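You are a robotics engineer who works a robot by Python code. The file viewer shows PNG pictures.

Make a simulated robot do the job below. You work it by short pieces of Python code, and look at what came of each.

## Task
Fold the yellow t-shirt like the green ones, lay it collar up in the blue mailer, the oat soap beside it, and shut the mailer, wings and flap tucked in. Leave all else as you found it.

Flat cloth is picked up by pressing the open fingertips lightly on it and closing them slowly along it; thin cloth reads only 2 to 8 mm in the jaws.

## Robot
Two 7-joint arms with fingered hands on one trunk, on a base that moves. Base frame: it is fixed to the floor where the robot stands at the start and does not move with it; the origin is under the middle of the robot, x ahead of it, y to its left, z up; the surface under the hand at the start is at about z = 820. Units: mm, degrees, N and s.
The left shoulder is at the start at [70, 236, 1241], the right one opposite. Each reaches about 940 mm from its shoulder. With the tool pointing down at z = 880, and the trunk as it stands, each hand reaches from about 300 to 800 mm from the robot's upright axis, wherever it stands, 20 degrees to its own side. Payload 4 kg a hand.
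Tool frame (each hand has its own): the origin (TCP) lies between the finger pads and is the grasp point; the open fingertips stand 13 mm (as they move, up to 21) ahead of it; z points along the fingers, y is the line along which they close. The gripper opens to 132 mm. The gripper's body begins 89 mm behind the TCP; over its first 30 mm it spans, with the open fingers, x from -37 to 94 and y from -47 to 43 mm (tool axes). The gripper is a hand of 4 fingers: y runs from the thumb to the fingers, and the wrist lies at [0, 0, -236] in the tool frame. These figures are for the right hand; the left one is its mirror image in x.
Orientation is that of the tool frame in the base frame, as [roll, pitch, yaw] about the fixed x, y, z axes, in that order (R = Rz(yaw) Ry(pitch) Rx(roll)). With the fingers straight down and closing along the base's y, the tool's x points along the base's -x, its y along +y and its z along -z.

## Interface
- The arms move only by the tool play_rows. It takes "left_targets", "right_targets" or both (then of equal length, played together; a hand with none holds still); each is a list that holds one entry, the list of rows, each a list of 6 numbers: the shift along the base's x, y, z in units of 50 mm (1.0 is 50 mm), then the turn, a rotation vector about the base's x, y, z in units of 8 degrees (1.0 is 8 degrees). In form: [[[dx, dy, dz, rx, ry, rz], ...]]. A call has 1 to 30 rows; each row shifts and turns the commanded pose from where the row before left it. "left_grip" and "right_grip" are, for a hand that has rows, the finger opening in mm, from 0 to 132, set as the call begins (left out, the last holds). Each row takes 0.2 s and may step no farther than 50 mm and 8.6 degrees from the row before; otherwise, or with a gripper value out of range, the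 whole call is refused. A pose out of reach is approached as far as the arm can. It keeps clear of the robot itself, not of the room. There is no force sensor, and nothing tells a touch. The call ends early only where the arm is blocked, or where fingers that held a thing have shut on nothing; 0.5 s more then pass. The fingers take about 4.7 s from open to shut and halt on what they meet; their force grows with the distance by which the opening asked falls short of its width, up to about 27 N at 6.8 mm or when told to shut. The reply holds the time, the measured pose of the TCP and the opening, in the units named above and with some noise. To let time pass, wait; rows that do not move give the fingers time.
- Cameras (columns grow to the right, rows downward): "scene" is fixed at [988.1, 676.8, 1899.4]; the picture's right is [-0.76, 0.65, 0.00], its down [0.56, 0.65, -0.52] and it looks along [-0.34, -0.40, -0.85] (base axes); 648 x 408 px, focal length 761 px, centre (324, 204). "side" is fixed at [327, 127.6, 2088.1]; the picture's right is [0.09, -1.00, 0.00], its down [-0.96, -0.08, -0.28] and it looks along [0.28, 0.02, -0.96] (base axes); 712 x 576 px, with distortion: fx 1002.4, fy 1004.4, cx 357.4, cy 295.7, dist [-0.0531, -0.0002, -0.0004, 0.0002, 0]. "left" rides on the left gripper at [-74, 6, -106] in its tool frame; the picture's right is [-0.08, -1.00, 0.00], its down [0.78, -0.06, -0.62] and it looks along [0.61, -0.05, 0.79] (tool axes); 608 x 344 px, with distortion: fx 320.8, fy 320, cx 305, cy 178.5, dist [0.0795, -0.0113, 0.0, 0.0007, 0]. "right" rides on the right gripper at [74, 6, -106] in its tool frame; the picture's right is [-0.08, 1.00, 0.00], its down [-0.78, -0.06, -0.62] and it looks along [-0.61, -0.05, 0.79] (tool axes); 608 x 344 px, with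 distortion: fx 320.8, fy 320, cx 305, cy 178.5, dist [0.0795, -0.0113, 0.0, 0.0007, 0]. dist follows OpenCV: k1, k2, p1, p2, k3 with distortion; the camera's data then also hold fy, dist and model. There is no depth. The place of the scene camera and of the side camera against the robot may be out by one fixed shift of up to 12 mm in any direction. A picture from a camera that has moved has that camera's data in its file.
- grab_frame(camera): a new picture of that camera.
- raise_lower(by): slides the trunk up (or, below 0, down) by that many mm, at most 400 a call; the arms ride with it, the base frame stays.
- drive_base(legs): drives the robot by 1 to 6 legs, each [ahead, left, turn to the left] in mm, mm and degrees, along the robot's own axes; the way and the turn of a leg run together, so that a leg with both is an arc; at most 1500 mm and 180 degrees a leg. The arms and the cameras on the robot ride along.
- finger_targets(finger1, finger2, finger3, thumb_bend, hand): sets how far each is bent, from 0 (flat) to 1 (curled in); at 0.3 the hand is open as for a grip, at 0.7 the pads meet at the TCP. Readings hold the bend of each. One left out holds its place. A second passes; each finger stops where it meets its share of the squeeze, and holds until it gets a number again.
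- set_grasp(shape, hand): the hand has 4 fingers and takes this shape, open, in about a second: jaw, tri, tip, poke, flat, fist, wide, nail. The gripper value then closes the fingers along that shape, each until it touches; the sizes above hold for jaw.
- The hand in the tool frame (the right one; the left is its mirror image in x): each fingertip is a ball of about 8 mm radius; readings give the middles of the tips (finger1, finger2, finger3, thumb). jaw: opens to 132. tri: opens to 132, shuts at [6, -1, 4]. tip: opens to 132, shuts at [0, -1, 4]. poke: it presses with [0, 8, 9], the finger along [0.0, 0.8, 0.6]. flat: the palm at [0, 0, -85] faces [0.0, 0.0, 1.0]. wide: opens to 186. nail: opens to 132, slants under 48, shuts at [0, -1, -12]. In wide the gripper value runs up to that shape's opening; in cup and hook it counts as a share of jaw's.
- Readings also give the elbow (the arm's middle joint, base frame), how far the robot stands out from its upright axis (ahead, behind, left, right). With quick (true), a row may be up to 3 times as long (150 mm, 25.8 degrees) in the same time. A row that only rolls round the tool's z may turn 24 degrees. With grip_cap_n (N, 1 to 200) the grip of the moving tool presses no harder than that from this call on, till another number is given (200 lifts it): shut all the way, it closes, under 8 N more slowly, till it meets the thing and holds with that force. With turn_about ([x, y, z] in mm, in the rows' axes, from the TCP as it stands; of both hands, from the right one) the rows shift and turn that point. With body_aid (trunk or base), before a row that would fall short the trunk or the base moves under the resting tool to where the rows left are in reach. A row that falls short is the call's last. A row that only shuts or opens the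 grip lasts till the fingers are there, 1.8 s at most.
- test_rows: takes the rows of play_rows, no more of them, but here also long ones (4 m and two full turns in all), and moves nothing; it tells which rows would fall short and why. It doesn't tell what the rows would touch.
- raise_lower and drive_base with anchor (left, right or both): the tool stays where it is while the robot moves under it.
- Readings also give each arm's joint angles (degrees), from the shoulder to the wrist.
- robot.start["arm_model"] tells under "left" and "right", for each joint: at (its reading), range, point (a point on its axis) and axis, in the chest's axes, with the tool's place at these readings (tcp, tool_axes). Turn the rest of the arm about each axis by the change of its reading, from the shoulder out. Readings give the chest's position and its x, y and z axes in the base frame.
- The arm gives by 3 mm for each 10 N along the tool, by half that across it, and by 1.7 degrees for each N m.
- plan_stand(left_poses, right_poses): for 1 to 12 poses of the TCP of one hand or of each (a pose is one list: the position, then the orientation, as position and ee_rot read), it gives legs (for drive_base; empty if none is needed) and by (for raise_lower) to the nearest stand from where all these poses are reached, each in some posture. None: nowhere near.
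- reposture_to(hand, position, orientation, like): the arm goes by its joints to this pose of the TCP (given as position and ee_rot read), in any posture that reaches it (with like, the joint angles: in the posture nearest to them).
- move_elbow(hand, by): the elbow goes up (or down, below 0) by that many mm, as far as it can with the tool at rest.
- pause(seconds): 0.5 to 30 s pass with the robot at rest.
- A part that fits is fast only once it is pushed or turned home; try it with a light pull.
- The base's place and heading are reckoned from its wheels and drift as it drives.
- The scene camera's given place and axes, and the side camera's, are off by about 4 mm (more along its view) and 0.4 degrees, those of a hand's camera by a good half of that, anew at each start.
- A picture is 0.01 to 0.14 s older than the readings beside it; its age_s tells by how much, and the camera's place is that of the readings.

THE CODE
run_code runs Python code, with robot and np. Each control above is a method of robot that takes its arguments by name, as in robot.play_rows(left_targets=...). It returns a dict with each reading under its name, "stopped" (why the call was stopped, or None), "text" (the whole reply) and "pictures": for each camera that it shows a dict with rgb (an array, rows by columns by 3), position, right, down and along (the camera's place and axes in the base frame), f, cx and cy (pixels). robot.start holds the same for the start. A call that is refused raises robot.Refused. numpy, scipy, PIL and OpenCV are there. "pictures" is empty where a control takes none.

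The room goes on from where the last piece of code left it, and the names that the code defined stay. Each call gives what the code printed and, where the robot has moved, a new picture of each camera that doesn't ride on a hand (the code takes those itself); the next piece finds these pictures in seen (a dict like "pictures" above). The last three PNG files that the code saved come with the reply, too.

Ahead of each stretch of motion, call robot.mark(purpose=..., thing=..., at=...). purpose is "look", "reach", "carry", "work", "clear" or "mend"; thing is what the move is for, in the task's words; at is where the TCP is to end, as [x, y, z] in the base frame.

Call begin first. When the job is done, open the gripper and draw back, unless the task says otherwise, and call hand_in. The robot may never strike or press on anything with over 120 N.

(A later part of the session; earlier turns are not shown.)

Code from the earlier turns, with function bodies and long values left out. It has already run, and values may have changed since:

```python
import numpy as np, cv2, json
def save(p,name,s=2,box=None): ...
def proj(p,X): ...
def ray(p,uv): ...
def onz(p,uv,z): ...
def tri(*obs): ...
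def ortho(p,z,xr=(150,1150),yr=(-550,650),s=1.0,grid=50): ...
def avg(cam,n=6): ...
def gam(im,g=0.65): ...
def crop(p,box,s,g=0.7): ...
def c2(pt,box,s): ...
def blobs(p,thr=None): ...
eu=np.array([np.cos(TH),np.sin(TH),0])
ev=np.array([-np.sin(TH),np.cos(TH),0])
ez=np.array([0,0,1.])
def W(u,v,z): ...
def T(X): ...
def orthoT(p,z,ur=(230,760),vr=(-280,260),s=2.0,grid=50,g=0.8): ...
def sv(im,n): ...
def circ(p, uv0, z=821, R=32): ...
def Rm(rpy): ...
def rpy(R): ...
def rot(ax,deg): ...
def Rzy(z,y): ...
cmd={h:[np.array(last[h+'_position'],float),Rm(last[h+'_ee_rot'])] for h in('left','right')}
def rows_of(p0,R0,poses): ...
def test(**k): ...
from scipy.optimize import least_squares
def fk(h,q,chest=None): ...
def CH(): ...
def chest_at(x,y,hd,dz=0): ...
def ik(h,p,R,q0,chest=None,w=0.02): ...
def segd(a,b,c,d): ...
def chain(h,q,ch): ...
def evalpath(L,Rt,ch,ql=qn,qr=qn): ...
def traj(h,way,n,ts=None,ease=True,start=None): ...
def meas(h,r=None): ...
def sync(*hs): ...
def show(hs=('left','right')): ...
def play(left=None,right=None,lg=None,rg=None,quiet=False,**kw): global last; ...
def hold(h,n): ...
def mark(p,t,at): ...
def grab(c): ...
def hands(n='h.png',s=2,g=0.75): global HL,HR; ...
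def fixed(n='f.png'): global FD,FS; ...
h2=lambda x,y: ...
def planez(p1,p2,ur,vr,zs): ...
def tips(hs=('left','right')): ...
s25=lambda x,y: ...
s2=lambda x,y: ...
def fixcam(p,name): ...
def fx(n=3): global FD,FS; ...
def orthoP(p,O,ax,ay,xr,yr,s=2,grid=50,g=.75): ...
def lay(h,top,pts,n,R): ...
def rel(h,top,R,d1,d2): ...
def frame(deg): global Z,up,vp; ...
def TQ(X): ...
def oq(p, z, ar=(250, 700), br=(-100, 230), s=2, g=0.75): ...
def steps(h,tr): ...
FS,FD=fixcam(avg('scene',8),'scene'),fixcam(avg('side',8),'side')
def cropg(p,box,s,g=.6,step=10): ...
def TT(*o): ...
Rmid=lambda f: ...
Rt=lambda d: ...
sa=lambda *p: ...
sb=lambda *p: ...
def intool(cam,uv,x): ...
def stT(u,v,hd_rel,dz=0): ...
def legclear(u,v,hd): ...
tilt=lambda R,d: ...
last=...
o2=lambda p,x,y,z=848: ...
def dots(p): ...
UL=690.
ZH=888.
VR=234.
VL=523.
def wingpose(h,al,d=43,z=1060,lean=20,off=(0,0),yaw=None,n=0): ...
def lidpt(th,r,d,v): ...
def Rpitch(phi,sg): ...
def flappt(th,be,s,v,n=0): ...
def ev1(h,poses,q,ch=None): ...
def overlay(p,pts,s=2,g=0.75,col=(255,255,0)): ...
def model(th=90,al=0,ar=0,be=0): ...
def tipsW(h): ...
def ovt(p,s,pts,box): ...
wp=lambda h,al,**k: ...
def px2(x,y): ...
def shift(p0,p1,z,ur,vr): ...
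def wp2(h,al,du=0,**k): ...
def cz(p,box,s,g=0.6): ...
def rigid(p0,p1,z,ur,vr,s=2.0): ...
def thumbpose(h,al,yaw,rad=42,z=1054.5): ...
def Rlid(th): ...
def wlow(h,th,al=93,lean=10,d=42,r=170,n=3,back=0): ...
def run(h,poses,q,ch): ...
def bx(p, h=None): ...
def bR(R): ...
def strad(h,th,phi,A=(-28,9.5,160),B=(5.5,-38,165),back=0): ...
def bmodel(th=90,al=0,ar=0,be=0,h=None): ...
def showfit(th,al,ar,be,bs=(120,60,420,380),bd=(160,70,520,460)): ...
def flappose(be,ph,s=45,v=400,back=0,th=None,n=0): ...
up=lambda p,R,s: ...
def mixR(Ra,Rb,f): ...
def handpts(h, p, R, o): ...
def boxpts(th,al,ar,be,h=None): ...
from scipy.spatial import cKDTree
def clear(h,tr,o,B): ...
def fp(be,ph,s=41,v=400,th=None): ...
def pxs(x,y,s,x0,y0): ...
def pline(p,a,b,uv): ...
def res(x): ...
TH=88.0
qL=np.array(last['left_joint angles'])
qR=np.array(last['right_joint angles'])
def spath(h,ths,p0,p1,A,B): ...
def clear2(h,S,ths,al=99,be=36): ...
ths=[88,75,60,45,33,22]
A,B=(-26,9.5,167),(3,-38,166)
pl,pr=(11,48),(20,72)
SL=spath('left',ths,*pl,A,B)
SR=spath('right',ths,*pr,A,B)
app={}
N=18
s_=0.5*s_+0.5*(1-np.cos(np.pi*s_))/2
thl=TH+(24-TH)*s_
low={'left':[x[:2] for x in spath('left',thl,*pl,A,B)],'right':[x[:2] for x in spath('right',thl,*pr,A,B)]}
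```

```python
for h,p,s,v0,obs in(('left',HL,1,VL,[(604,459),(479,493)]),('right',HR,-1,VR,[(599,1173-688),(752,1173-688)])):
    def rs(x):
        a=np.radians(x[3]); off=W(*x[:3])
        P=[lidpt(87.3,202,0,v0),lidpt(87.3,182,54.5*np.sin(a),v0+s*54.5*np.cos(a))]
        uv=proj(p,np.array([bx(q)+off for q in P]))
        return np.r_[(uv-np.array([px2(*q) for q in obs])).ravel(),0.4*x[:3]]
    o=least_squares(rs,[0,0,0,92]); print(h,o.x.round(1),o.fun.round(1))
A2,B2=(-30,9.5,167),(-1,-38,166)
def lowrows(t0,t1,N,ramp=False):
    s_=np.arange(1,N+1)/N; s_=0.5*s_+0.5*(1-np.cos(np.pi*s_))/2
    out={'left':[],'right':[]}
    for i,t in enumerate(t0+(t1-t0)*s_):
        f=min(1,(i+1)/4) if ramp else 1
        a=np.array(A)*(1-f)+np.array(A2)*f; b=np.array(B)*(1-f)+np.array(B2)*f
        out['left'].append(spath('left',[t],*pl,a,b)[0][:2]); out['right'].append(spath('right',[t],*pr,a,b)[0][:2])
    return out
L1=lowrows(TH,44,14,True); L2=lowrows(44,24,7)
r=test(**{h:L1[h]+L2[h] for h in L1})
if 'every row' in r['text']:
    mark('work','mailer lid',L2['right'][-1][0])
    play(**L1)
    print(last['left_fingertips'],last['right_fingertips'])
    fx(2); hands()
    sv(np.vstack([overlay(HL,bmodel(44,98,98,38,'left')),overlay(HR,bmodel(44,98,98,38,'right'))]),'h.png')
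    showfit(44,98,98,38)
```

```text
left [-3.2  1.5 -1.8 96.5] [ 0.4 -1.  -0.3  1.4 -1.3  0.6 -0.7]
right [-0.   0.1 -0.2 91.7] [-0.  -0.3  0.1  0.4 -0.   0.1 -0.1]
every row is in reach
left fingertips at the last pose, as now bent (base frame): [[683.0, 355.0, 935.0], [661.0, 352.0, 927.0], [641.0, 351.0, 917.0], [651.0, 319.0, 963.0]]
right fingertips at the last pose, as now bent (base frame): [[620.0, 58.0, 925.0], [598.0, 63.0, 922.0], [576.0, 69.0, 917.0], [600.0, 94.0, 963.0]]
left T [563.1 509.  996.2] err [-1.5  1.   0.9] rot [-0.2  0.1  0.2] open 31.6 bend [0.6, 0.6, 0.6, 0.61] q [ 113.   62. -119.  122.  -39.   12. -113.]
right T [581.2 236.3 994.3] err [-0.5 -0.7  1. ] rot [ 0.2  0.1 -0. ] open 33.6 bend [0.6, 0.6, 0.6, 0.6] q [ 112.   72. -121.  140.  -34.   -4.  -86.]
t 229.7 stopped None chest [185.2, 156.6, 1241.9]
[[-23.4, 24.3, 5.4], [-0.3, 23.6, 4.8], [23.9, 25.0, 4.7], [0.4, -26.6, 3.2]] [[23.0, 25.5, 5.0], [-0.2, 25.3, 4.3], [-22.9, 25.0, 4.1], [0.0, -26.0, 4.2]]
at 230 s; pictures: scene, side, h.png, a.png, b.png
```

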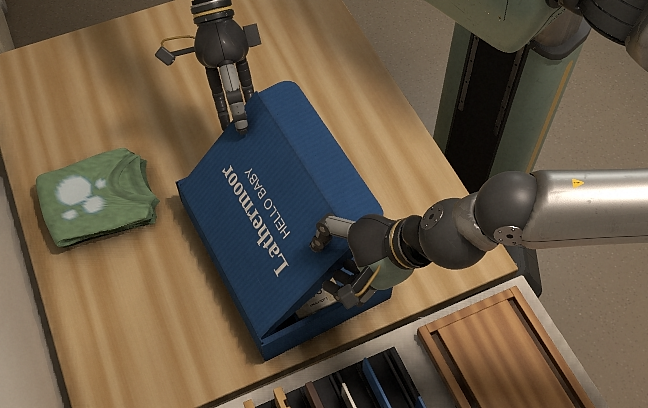

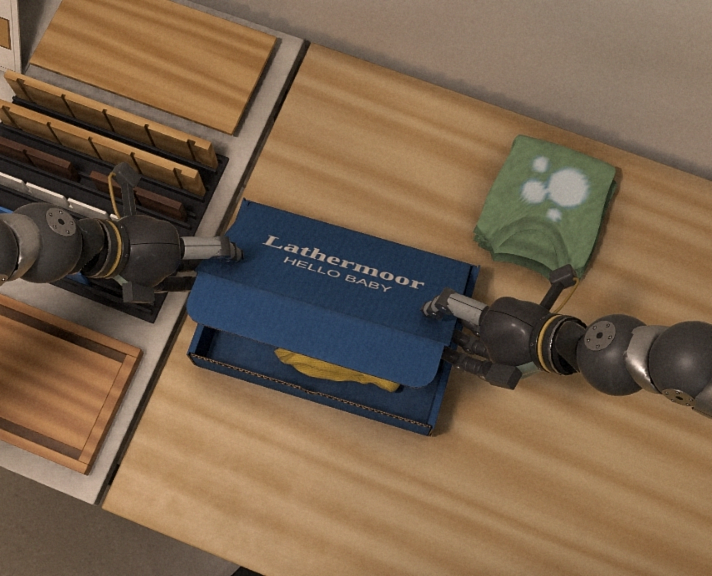

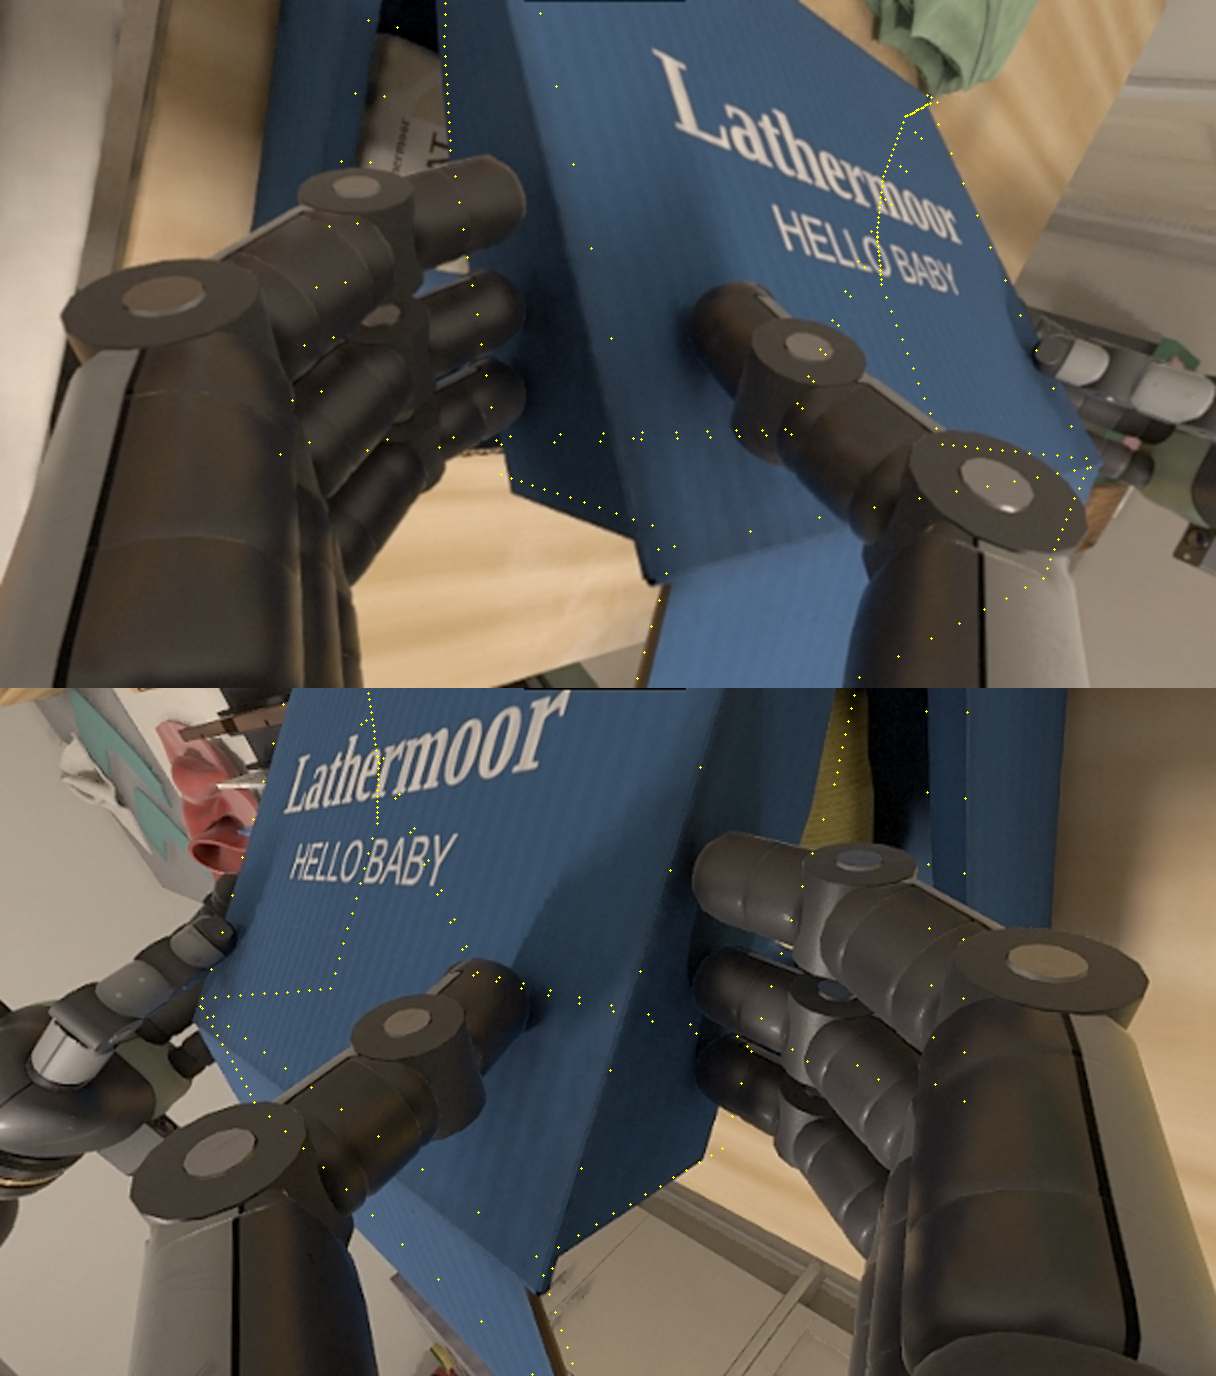

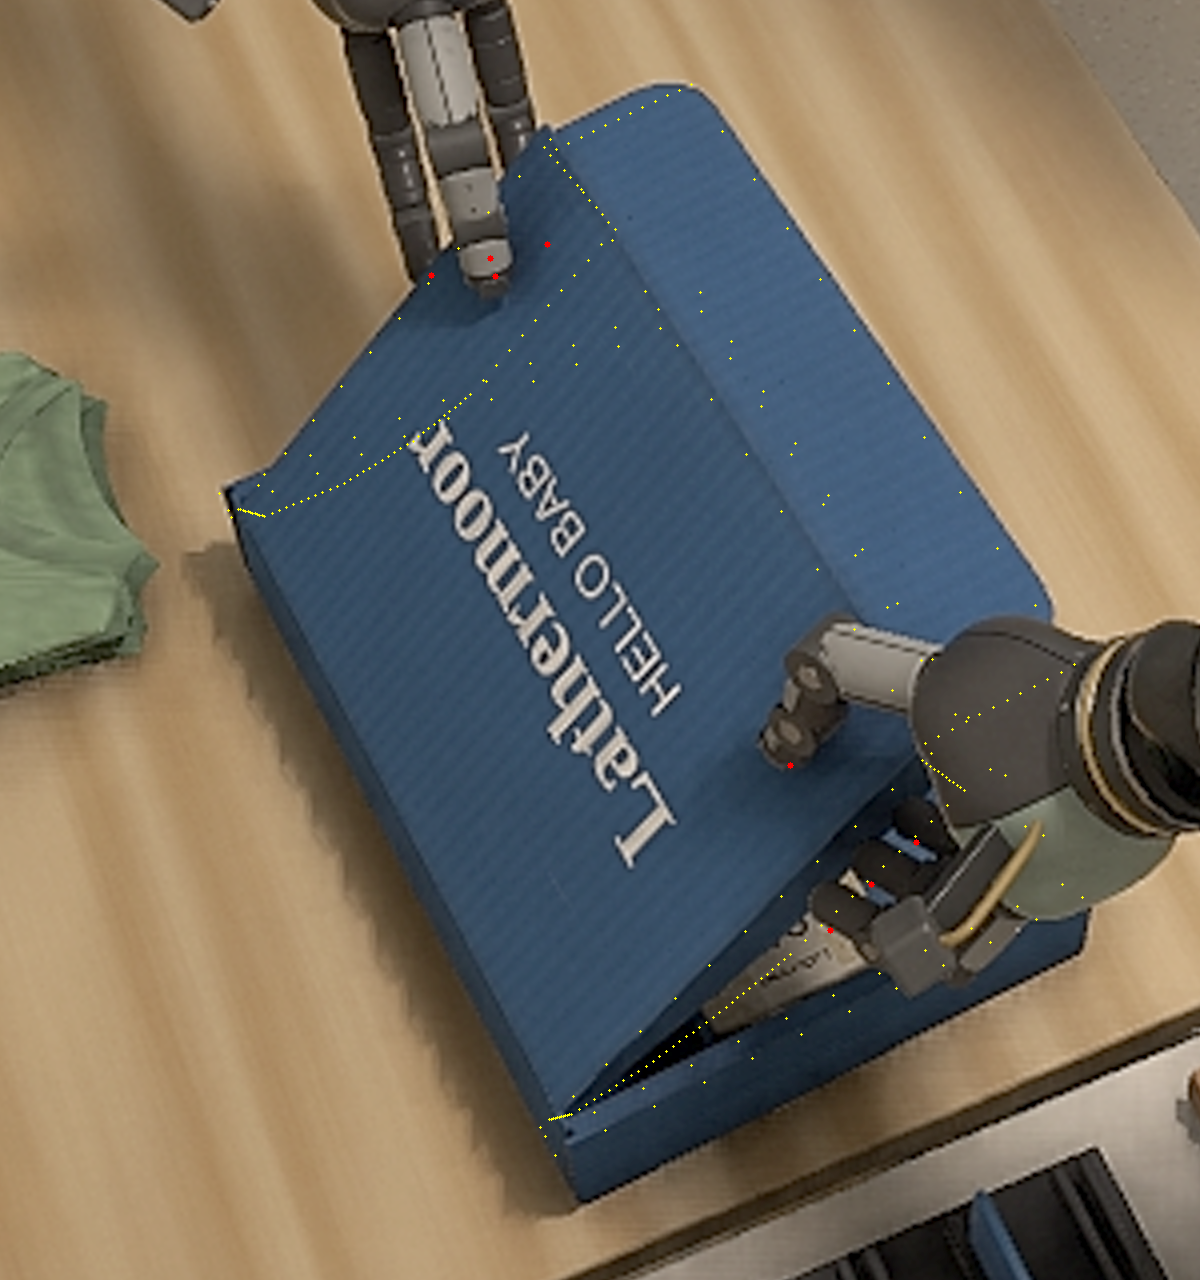

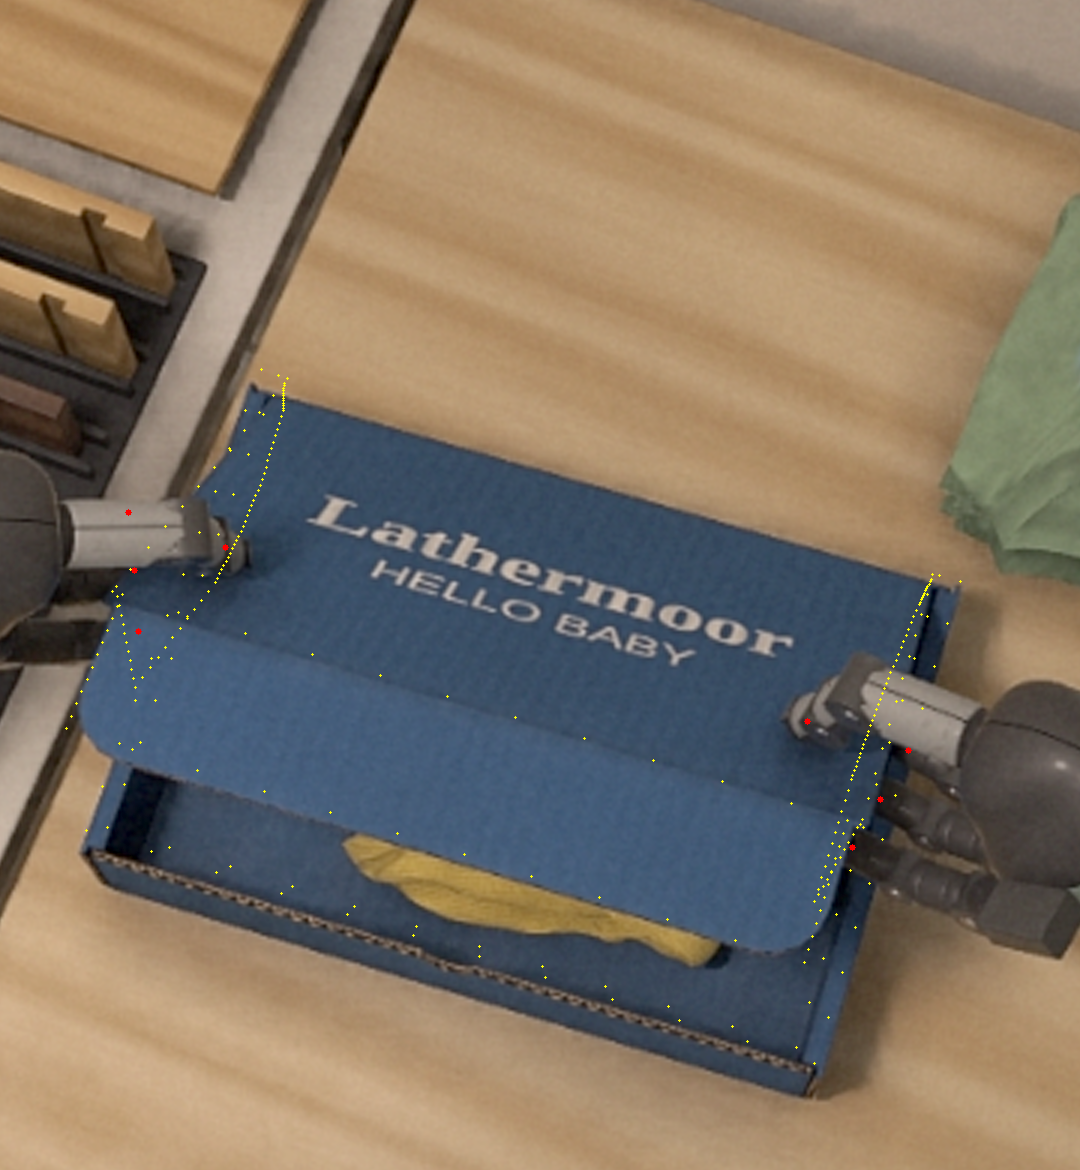

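```python
def Pd(x,y,z=889): return T(onz(FD,pxs(x,y,3,160,70),z))[:2]
def Ps(x,y,z=889): return T(onz(FS,pxs(x,y,4,120,60),z))[:2]
print('side',Pd(86,852),Pd(820,1071),Pd(252,386),Pd(961,588))
print('scene',Ps(222,485),Ps(566,1138))
sv(orthoT(FD,889,(440,740),(180,570),3.0,g=0.6),'a.png')
sv(orthoT(FS,889,(440,740),(180,570),3.0,g=0.6),'b.png')
```

```text
side [462.4433468  519.10865642] [485.29232805 206.9899829 ] [676.15021087 534.77609312] [698.64723347 220.31750149]
scene [698.89669139 218.43538815] [678.59510386 530.09116571]
at 230 s; pictures: a.png, b.png
```

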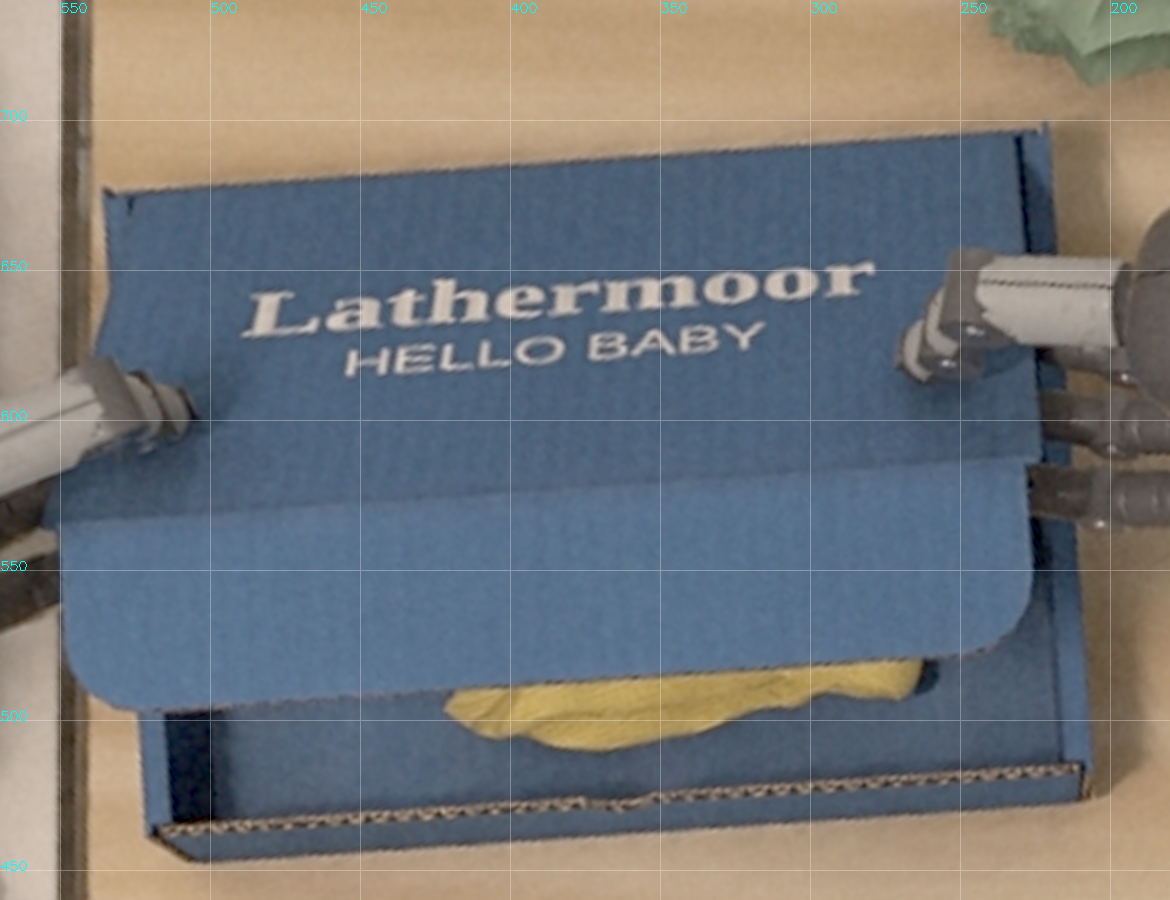

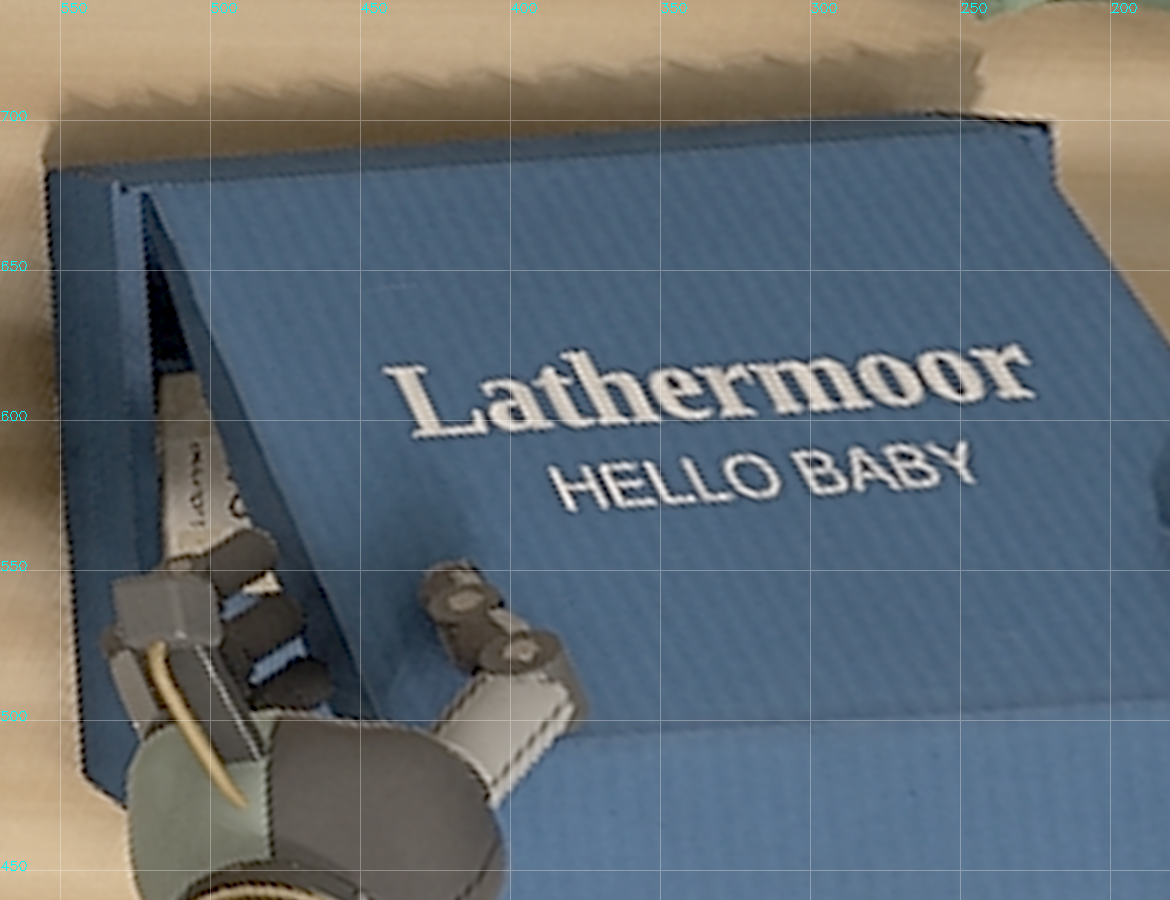

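```python
L2=lowrows(44,22,8)
r=test(**L2)
if 'every row' in r['text']:
    mark('work','mailer lid',L2['right'][-1][0])
    play(**L2)
    print(last['left_fingertips'],last['right_fingertips'])
    BOX={'c':np.array([686.5,377.8]),'yaw':4.1}
    fx(2); hands()
    sv(np.vstack([overlay(HL,bmodel(22,100,100,38,'left')),overlay(HR,bmodel(22,100,100,38,'right'))]),'h.png')
    showfit(22,100,100,38,bs=(150,80,450,380),bd=(160,170,520,480))
```

```text
every row is in reach
left fingertips at the last pose, as now bent (base frame): [[681.0, 354.0, 930.0], [660.0, 352.0, 922.0], [639.0, 350.0, 913.0], [649.0, 318.0, 957.0]]
right fingertips at the last pose, as now bent (base frame): [[619.0, 59.0, 920.0], [597.0, 64.0, 916.0], [575.0, 69.0, 913.0], [598.0, 94.0, 957.0]]
left T [532.6 506.9 940.5] err [-1.7  1.3 -0.1] rot [ 0.1  0.1 -0.1] open 33.9 bend [0.6, 0.6, 0.6, 0.6] q [  98.   73. -121.  123.  -21.   11. -141.]
right T [551.7 235.6 940.2] err [-0.4 -1.8  1.5] rot [-0.2 -0.2 -0.1] open 34.2 bend [0.59, 0.6, 0.6, 0.59] q [  92.   78. -122.  139.  -15.   -6. -124.]
t 231.8 stopped None chest [184.8, 156.5, 1241.6]
[[-23.4, 24.3, 5.4], [0.4, 26.1, 4.8], [23.4, 25.1, 5.6], [-0.1, -26.7, 3.2]] [[23.2, 26.4, 4.7], [-0.1, 25.1, 5.6], [-23.2, 23.6, 4.9], [-0.4, -27.5, 4.8]]
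at 232 s; pictures: scene, side, h.png, a.png, b.png
```

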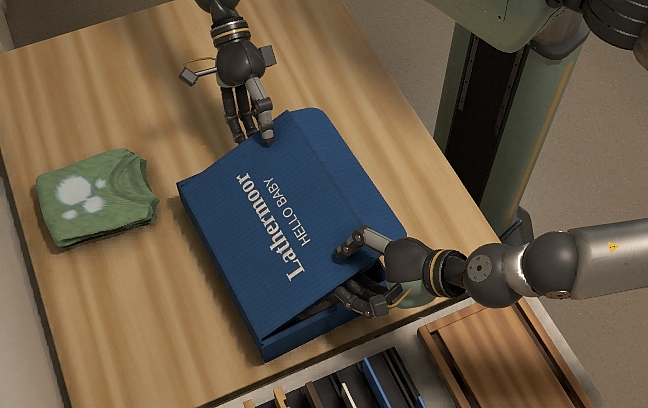

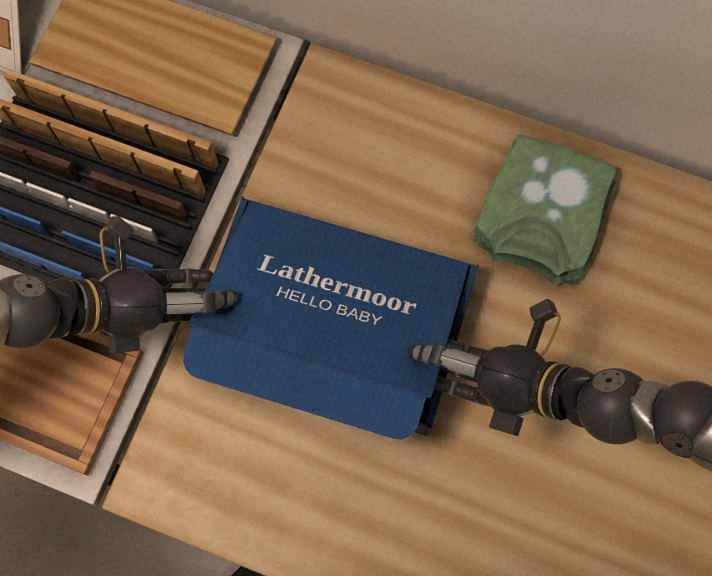

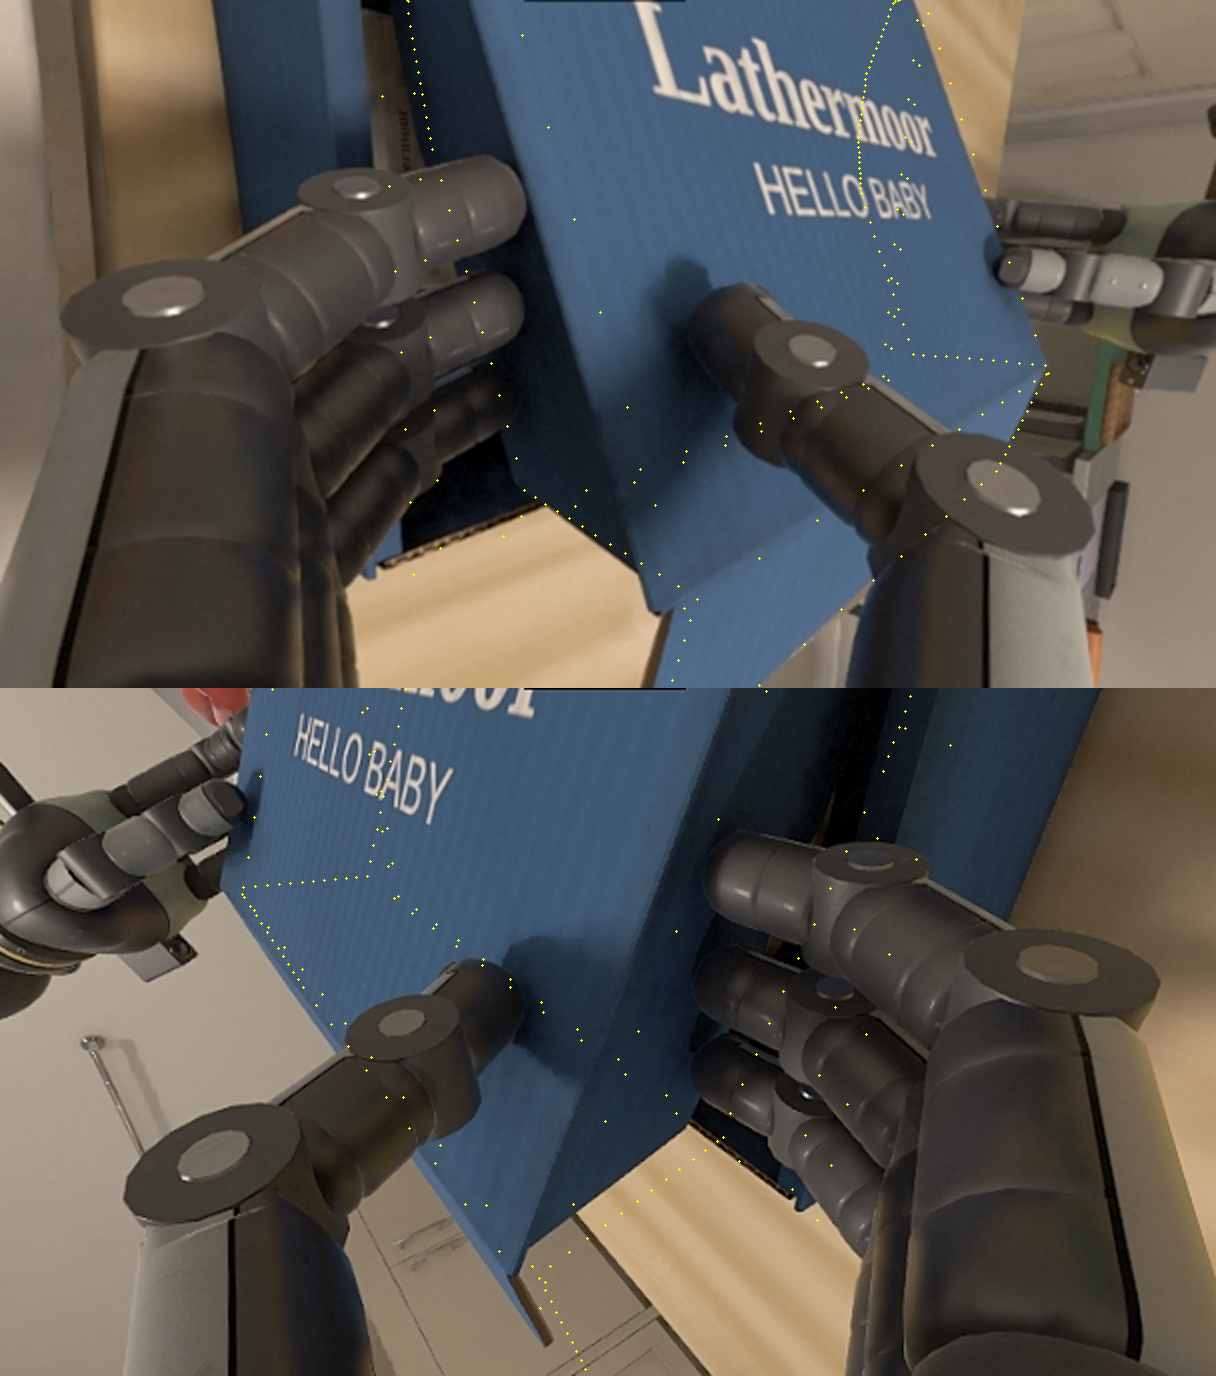

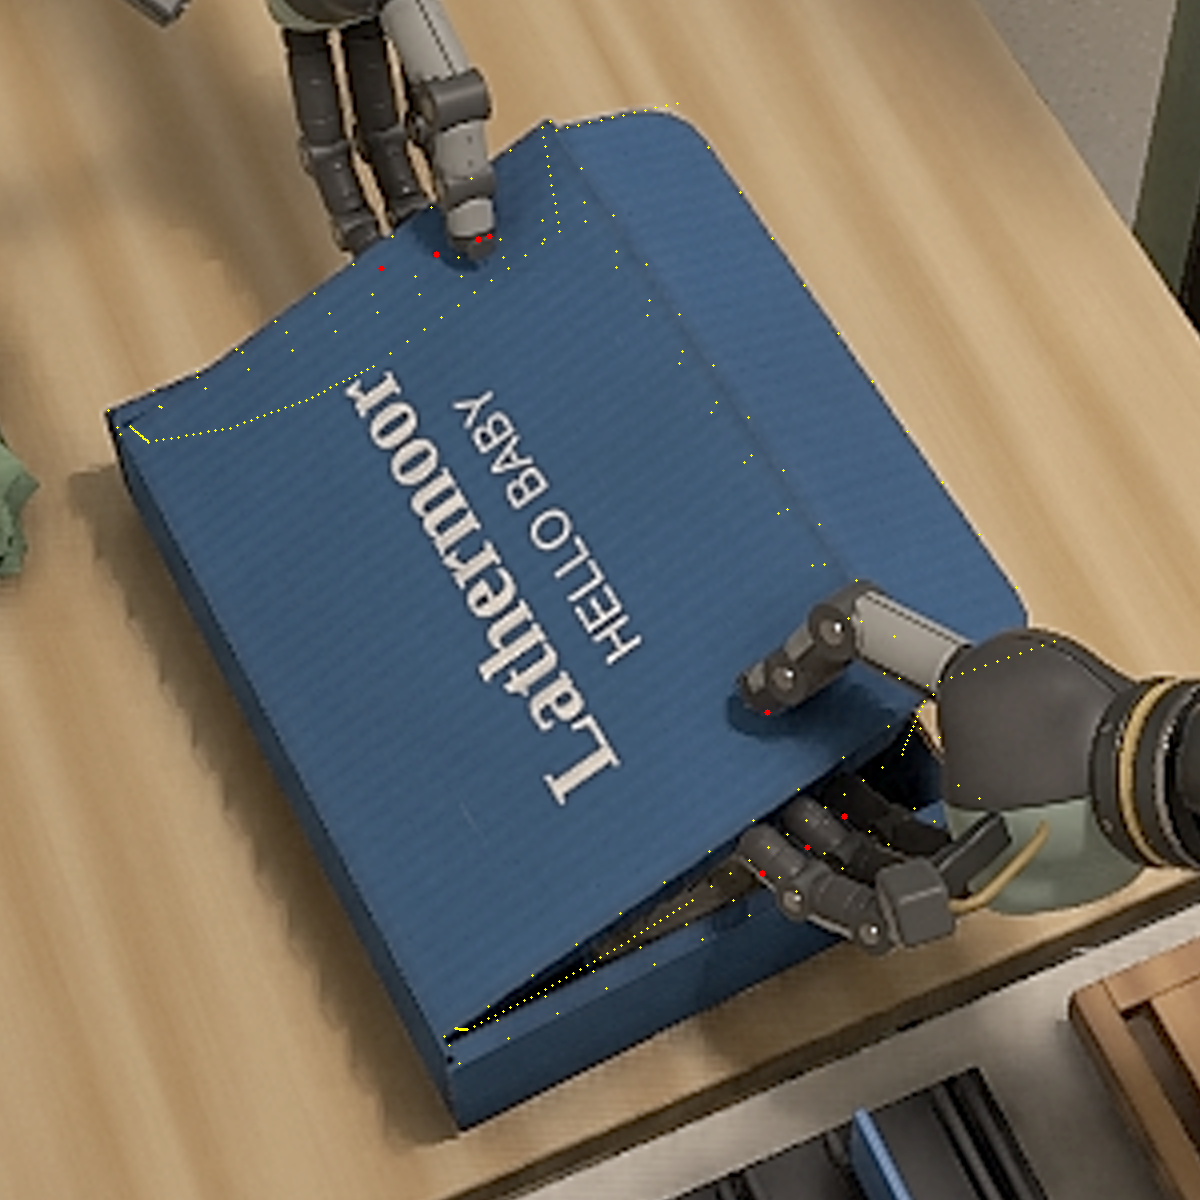

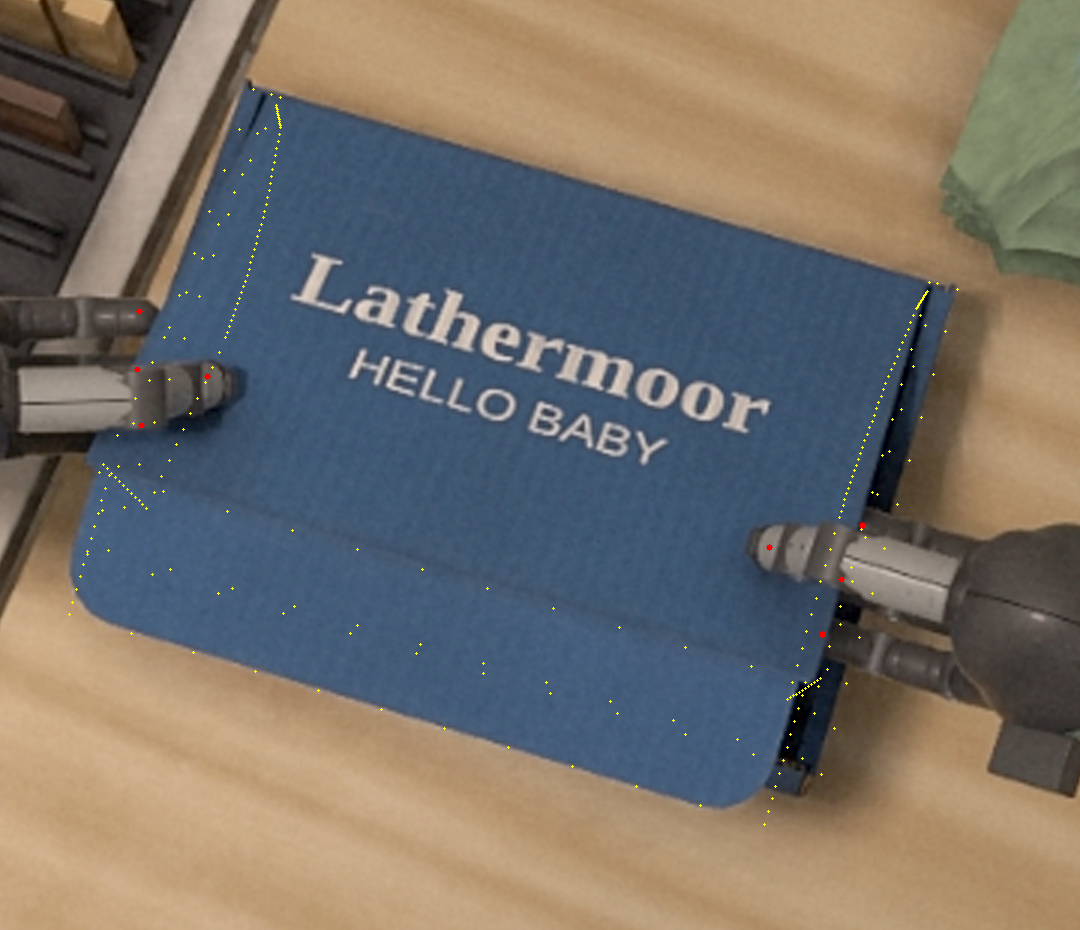

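```python
pd_=lambda x,y:pxs(x,y,3,160,170); ps_=lambda x,y:pxs(x,y,4,150,80)
def fpt(th,be,s,v,Rr,n=0):
    b=np.radians(be); return lidpt(th,Rr+s*np.cos(b)+n*np.sin(b),s*np.sin(b)-n*np.cos(b),v)
def res(x):
    global BOX
    BOX={'c':x[:2],'yaw':x[2]}; th,be,Rr,hw=x[3:]; r=[]
    pj=lambda p,X:proj(p,bx(X)[None])[0]
    r+=list(pj(FD,W(692,535,889))-pd_(248,82))+list(pj(FD,W(692,222,889))-pd_(953,287))
    r+=list(pj(FS,W(692,222,889))-ps_(106,410))+list(pj(FS,W(692,535,889))-ps_(447,1063))
    r+=list(pj(FD,lidpt(th,Rr,-1.5,378.5+hw))-pd_(87,463))+list(pj(FD,lidpt(th,Rr,-1.5,378.5-hw))-pd_(815,683))
    r+=list(pj(FS,lidpt(th,Rr,-1.5,378.5-hw))-ps_(549,120))
    for uv in[(700,350),(840,568)]: r.append(pline(FS,bx(lidpt(th,Rr,-1.5,VL)),bx(lidpt(th,Rr,-1.5,VR)),ps_(*uv)))
    for uv in[(200,653),(690,802)]: r.append(pline(FD,bx(fpt(th,be,56,VL,Rr)),bx(fpt(th,be,56,VR,Rr)),pd_(*uv)))
    for uv in[(780,248),(980,533)]: r.append(pline(FS,bx(fpt(th,be,56,VL,Rr)),bx(fpt(th,be,56,VR,Rr)),ps_(*uv)))
    return np.array(r)
o=least_squares(res,[686.5,377.8,4.1,22,38,209,146]); print(o.x.round(1),o.fun.round(1)); res(o.x)
for h in('left','right'):
    t=tipsW(h)[3]; q=rot(ez,-BOX['yaw'])@(t-W(*BOX['c'],ZH)); q=T(q); th=np.radians(o.x[3])
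    print(h,'thumb r,n',round(-q[0]*np.cos(th)+q[2]*np.sin(th),1),round(q[0]*np.sin(th)+q[2]*np.cos(th),1))
```

```text
[686.1 379.2   3.7  21.9  34.9 209.7 146.6] [ 1.4 -0.1  0.4 -0.   0.5  0.8  1.6  1.9  0.6 -0.3  0.6  0.5  0.2  0.3 -0.   0.6 -0.7  0.3  0.5 -0.4]
left thumb r,n 160.4 9.8
right thumb r,n 162.2 11.4
at 232 s; pictures: none, as the robot has not moved
```

```python
HOFF={'left':np.array([0.,0.,0.]),'right':np.array([0.,0.,1.])}
RL=209.; TH=21.9
from scipy.optimize import brentq
def backstop(th,v=360,D=110,back=0,press=0):
    t=np.radians(th); a=np.array([10.8,-18.])
    fb=lambda r:np.array([-r*np.cos(t)+(9.5-press)*np.sin(t),r*np.sin(t)+(9.5-press)*np.cos(t)])
    r=brentq(lambda r:np.linalg.norm(fb(r)-a)-D,20,150); b=fb(r)
    ph=-np.degrees(np.arctan2(b[1]-a[1],a[0]-b[0])); R=Rpitch(ph+0.5,-1)
    p=W(UL+a[0],v,ZH+a[1])-R@np.array([0,-D/2-1,4])-back*R[:,2]
    return bx(p,'right'),bR(R)
def fpush(th,be,s,v=385,ph=20,o=70,n=9.5,yaw=0):
    R=rot(ez,yaw)@Rpitch(ph,-1); c=fpt(th,be,s,v,RL,n)
    return bx(c-R@np.array([0,o/2+8,5]),'left'),bR(R)
pr0,Rr0=cmd['right']; g=backstop(TH); gs=backstop(TH,back=35)
N=24
tr_=traj('right',[(pr0-28*Rr0[:,2]+8*ez,mixR(Rr0,g[1],.1)),(W(610,240,1020),mixR(Rr0,g[1],.45)),(W(680,340,985),mixR(Rr0,g[1],.85)),gs,g],N,ts=[3.5,10,17,20.5,24])
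print(T(g[0]).round(),T(g[1][:,2]).round(2),steps('right',tr_))
clear('right',tr_,np.minimum(92,34+28*0.2*np.arange(1,N+1)),boxpts(TH,90,90,35,'right'))
r=test(right=tr_+[backstop(t) for t in(16,10,5,0)])
ch=CH(); qL=np.array(last['left_joint angles'])
for ph in(10,20,30):
    E,Q=run('left',[fpush(TH,b,42,ph=ph) for b in(35,70,110)],np.array([128,15,-118,120,-65,0,0.]),ch); print(ph,E,[q.round() for q in Q])
```

```text
[653. 359. 905.] [-0.54 -0.04 -0.84] (np.float64(30.9), np.float64(9.6))
right lid [4, 9, 15, 22, 28, 26, 21, 22, 31, 43, 52, 61, 67, 71, 72, 68, 50, 32, 21, 17, 13, 6, 1, -2]
right flap [36, 37, 40, 43, 48, 42, 36, 36, 44, 56, 66, 82, 99, 115, 124, 126, 123, 122, 123, 121, 118, 115, 112, 109]
right wr [-6, 2, 9, 16, 20, 22, 21, 22, 31, 43, 52, 61, 67, 77, 89, 97, 98, 99, 101, 99, 97, 95, 94, 93]
right walls [14, 16, 21, 27, 35, 44, 58, 72, 86, 96, 101, 102, 103, 94, 82, 69, 49, 30, 20, 15, 11, 6, 3, 0]
right hand would fall short: row 19, 20 (row 19: joint 3 at its end (1 is at the shoulder); short by 7.0 mm and 2.0 degrees; another posture of the arm reaches the last pose; with body_aid the robot looks for a place from which the rows are in reach)
right fingertips at the last pose, as now bent (base frame): [[687.0, 149.0, 890.0], [693.0, 171.0, 889.0], [699.0, 193.0, 890.0], [743.0, 160.0, 879.0]]
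10 [0, 0, 0] [array([ 122.,   17., -113.,  131.,  -61.,    5.,    5.]), array([ 118.,   16., -115.,  129.,  -61.,    1.,    3.]), array([ 115.,   15., -116.,  123.,  -61.,    0.,   -1.])]
20 [0, 0, 0] [array([ 124.,   16., -113.,  139.,  -62.,   -7.,   13.]), array([ 120.,   15., -115.,  137.,  -62.,  -11.,   11.]), array([ 116.,   15., -116.,  131.,  -62.,  -13.,    6.])]
30 [7, 0, 0] [array([109.,  17., -99., 144., -84., -19.,  22.]), array([ 122.,   11., -117.,  143.,  -65.,  -24.,   22.]), array([ 118.,   11., -119.,  138.,  -63.,  -26.,   16.])]
at 232 s; pictures: scene, side
```

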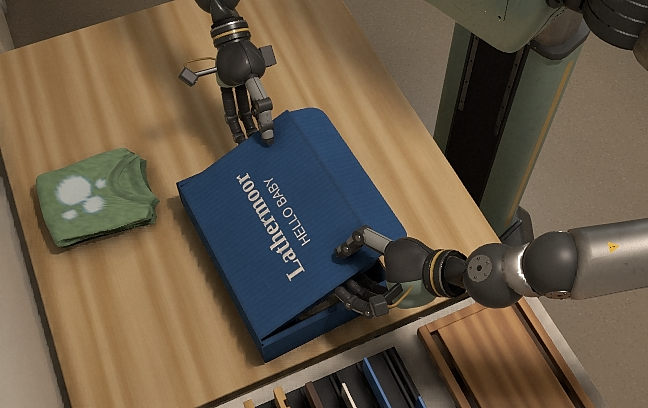

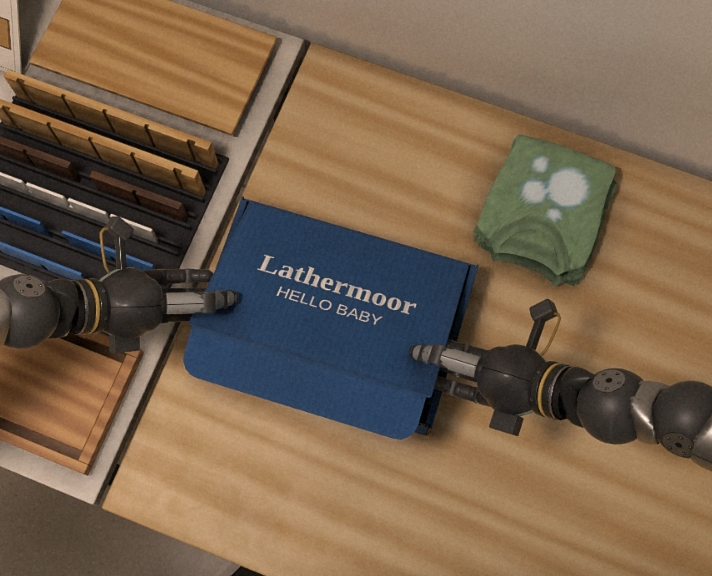

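```python
def backstop(th,v=355,D=122,back=0,press=0,zt=-15.,lean=0):
    t=np.radians(th); a=np.array([10.8,zt])
    fb=lambda r:np.array([-r*np.cos(t)+(9.5-press)*np.sin(t),r*np.sin(t)+(9.5-press)*np.cos(t)])
    r=brentq(lambda r:np.linalg.norm(fb(r)-a)-D,20,150); b=fb(r)
    ph=-np.degrees(np.arctan2(b[1]-a[1],a[0]-b[0])); R=Rpitch(ph+0.5,-1)
    p=W(UL+a[0],v,ZH+a[1])-R@np.array([0,-D/2-1,4])-back*R[:,2]
    return bx(p,'right'),bR(R)
g=backstop(TH); gs=(g[0]+W(7,-4,26),g[1])
N=27
tr_=traj('right',[(pr0-28*Rr0[:,2]+8*ez,mixR(Rr0,g[1],.1)),(W(600,235,1015),mixR(Rr0,g[1],.4)),(W(650,325,985),mixR(Rr0,g[1],.72)),(gs[0],mixR(Rr0,g[1],.97)),g],N,ts=[4,11,17.5,23.5,27])
print(T(g[0]).round(),T(g[1][:,2]).round(2),steps('right',tr_))
clear('right',tr_,np.minimum(104,34+28*0.2*np.arange(1,N+1)),boxpts(TH,90,90,35,'right'))
r=test(right=tr_+[backstop(t) for t in(16,10,5)])
```

```text
[647. 353. 909.] [-0.51 -0.03 -0.86] (np.float64(27.9), np.float64(8.2))
right lid [3, 8, 13, 19, 26, 30, 28, 24, 23, 27, 33, 38, 40, 45, 47, 46, 44, 40, 34, 29, 18, 11, 7, 6, 4, 0, -2]
right flap [36, 37, 39, 41, 45, 48, 43, 39, 37, 41, 47, 52, 57, 68, 78, 84, 87, 88, 90, 92, 95, 96, 97, 97, 96, 96, 96]
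right wr [-6, 0, 7, 13, 19, 22, 23, 23, 22, 27, 33, 38, 40, 46, 50, 59, 65, 70, 74, 79, 83, 86, 87, 87, 88, 88, 88]
right walls [14, 15, 18, 23, 30, 36, 45, 56, 68, 80, 88, 92, 90, 88, 89, 82, 68, 55, 41, 28, 17, 10, 6, 4, 2, 1, -1]
every row is in reach
right fingertips at the last pose, as now bent (base frame): [[682.0, 145.0, 897.0], [687.0, 167.0, 896.0], [693.0, 189.0, 897.0], [737.0, 157.0, 884.0]]
at 232 s; pictures: scene, side
```

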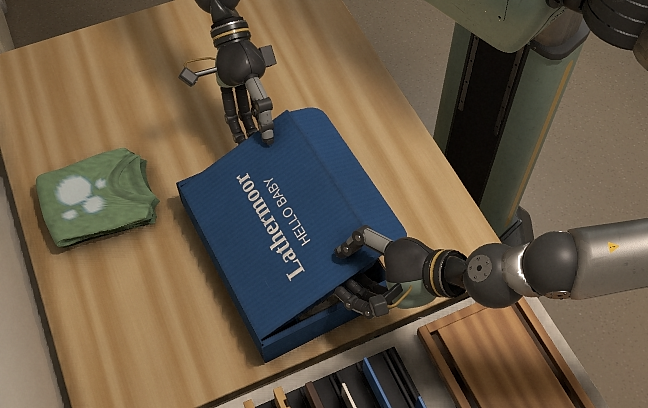

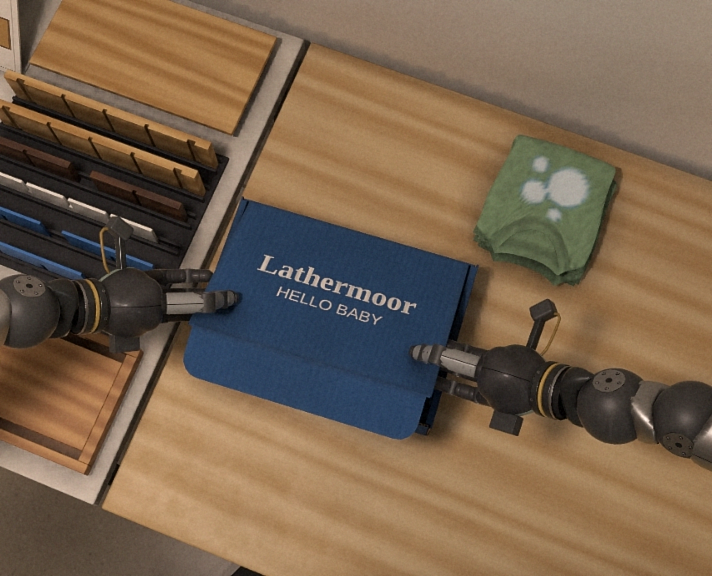

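```python
gs=(g[0]+W(11,-4,26),g[1])
tr_=traj('right',[(pr0-28*Rr0[:,2]+8*ez,mixR(Rr0,g[1],.1)),(W(600,235,1015),mixR(Rr0,g[1],.4)),(W(652,325,985),mixR(Rr0,g[1],.72)),(gs[0],mixR(Rr0,g[1],.97)),g],N,ts=[4,11,17.5,23.5,27])
pl0,Rl0=cmd['left']; tb=pl0+Rl0@np.array([0,-26.7,3.5]); ax=bR(np.eye(3))@W(np.cos(np.radians(TH)),0,-np.sin(np.radians(TH)))
tl=[(tb+rot(ax,a)@(pl0-tb),rot(ax,a)@Rl0) for a in (2.5,6,9,10)]; tl+=[tl[-1]]*(N-4)
r=test(left=tl,right=tr_)
if 'every row' in r['text']:
    mark('reach','mailer lid',g[0])
    play(left=tl,right=tr_,rg=104)
    print(last['left_fingertips'],last['right_fingertips'])
    fx(2); hands()
    sv(np.vstack([overlay(HL,bmodel(TH,90,90,35,'left')),overlay(HR,bmodel(TH,90,90,35,'right'))]),'h.png')
    showfit(TH,90,90,35,bs=(150,80,450,380),bd=(160,170,520,480))
```

```text
every row is in reach
left fingertips at the last pose, as now bent (base frame): [[684.0, 356.0, 937.0], [664.0, 357.0, 927.0], [643.0, 358.0, 918.0], [649.0, 319.0, 958.0]]
right fingertips at the last pose, as now bent (base frame): [[690.0, 143.0, 918.0], [695.0, 166.0, 917.0], [701.0, 188.0, 917.0], [740.0, 156.0, 892.0]]
left T [534.2 509.9 945. ] err [-1.4  1.8  0.8] rot [-0.1  0.  -0.1] open 32.2 bend [0.61, 0.6, 0.59, 0.6] q [ 103.   70. -120.  125.  -30.    6. -142.]
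right T [646.5 354.4 909.6] err [-0.6  1.3  0.6] rot [0.  0.2 0.2] open 103.5 bend [0.39, 0.39, 0.39, 0.39] q [ 100.   -3. -132.   53.  -73.   62.  -23.]
t 240.1 stopped None chest [186.5, 158.2, 1241.2]
[[-23.7, 23.5, 6.2], [0.4, 24.5, 6.0], [22.2, 26.2, 6.1], [-0.4, -27.0, 4.5]] [[22.6, 59.0, 5.5], [0.1, 60.0, 6.0], [-22.9, 59.2, 4.9], [-0.7, -62.3, 4.1]]
at 240 s; pictures: scene, side, h.png, a.png, b.png
```

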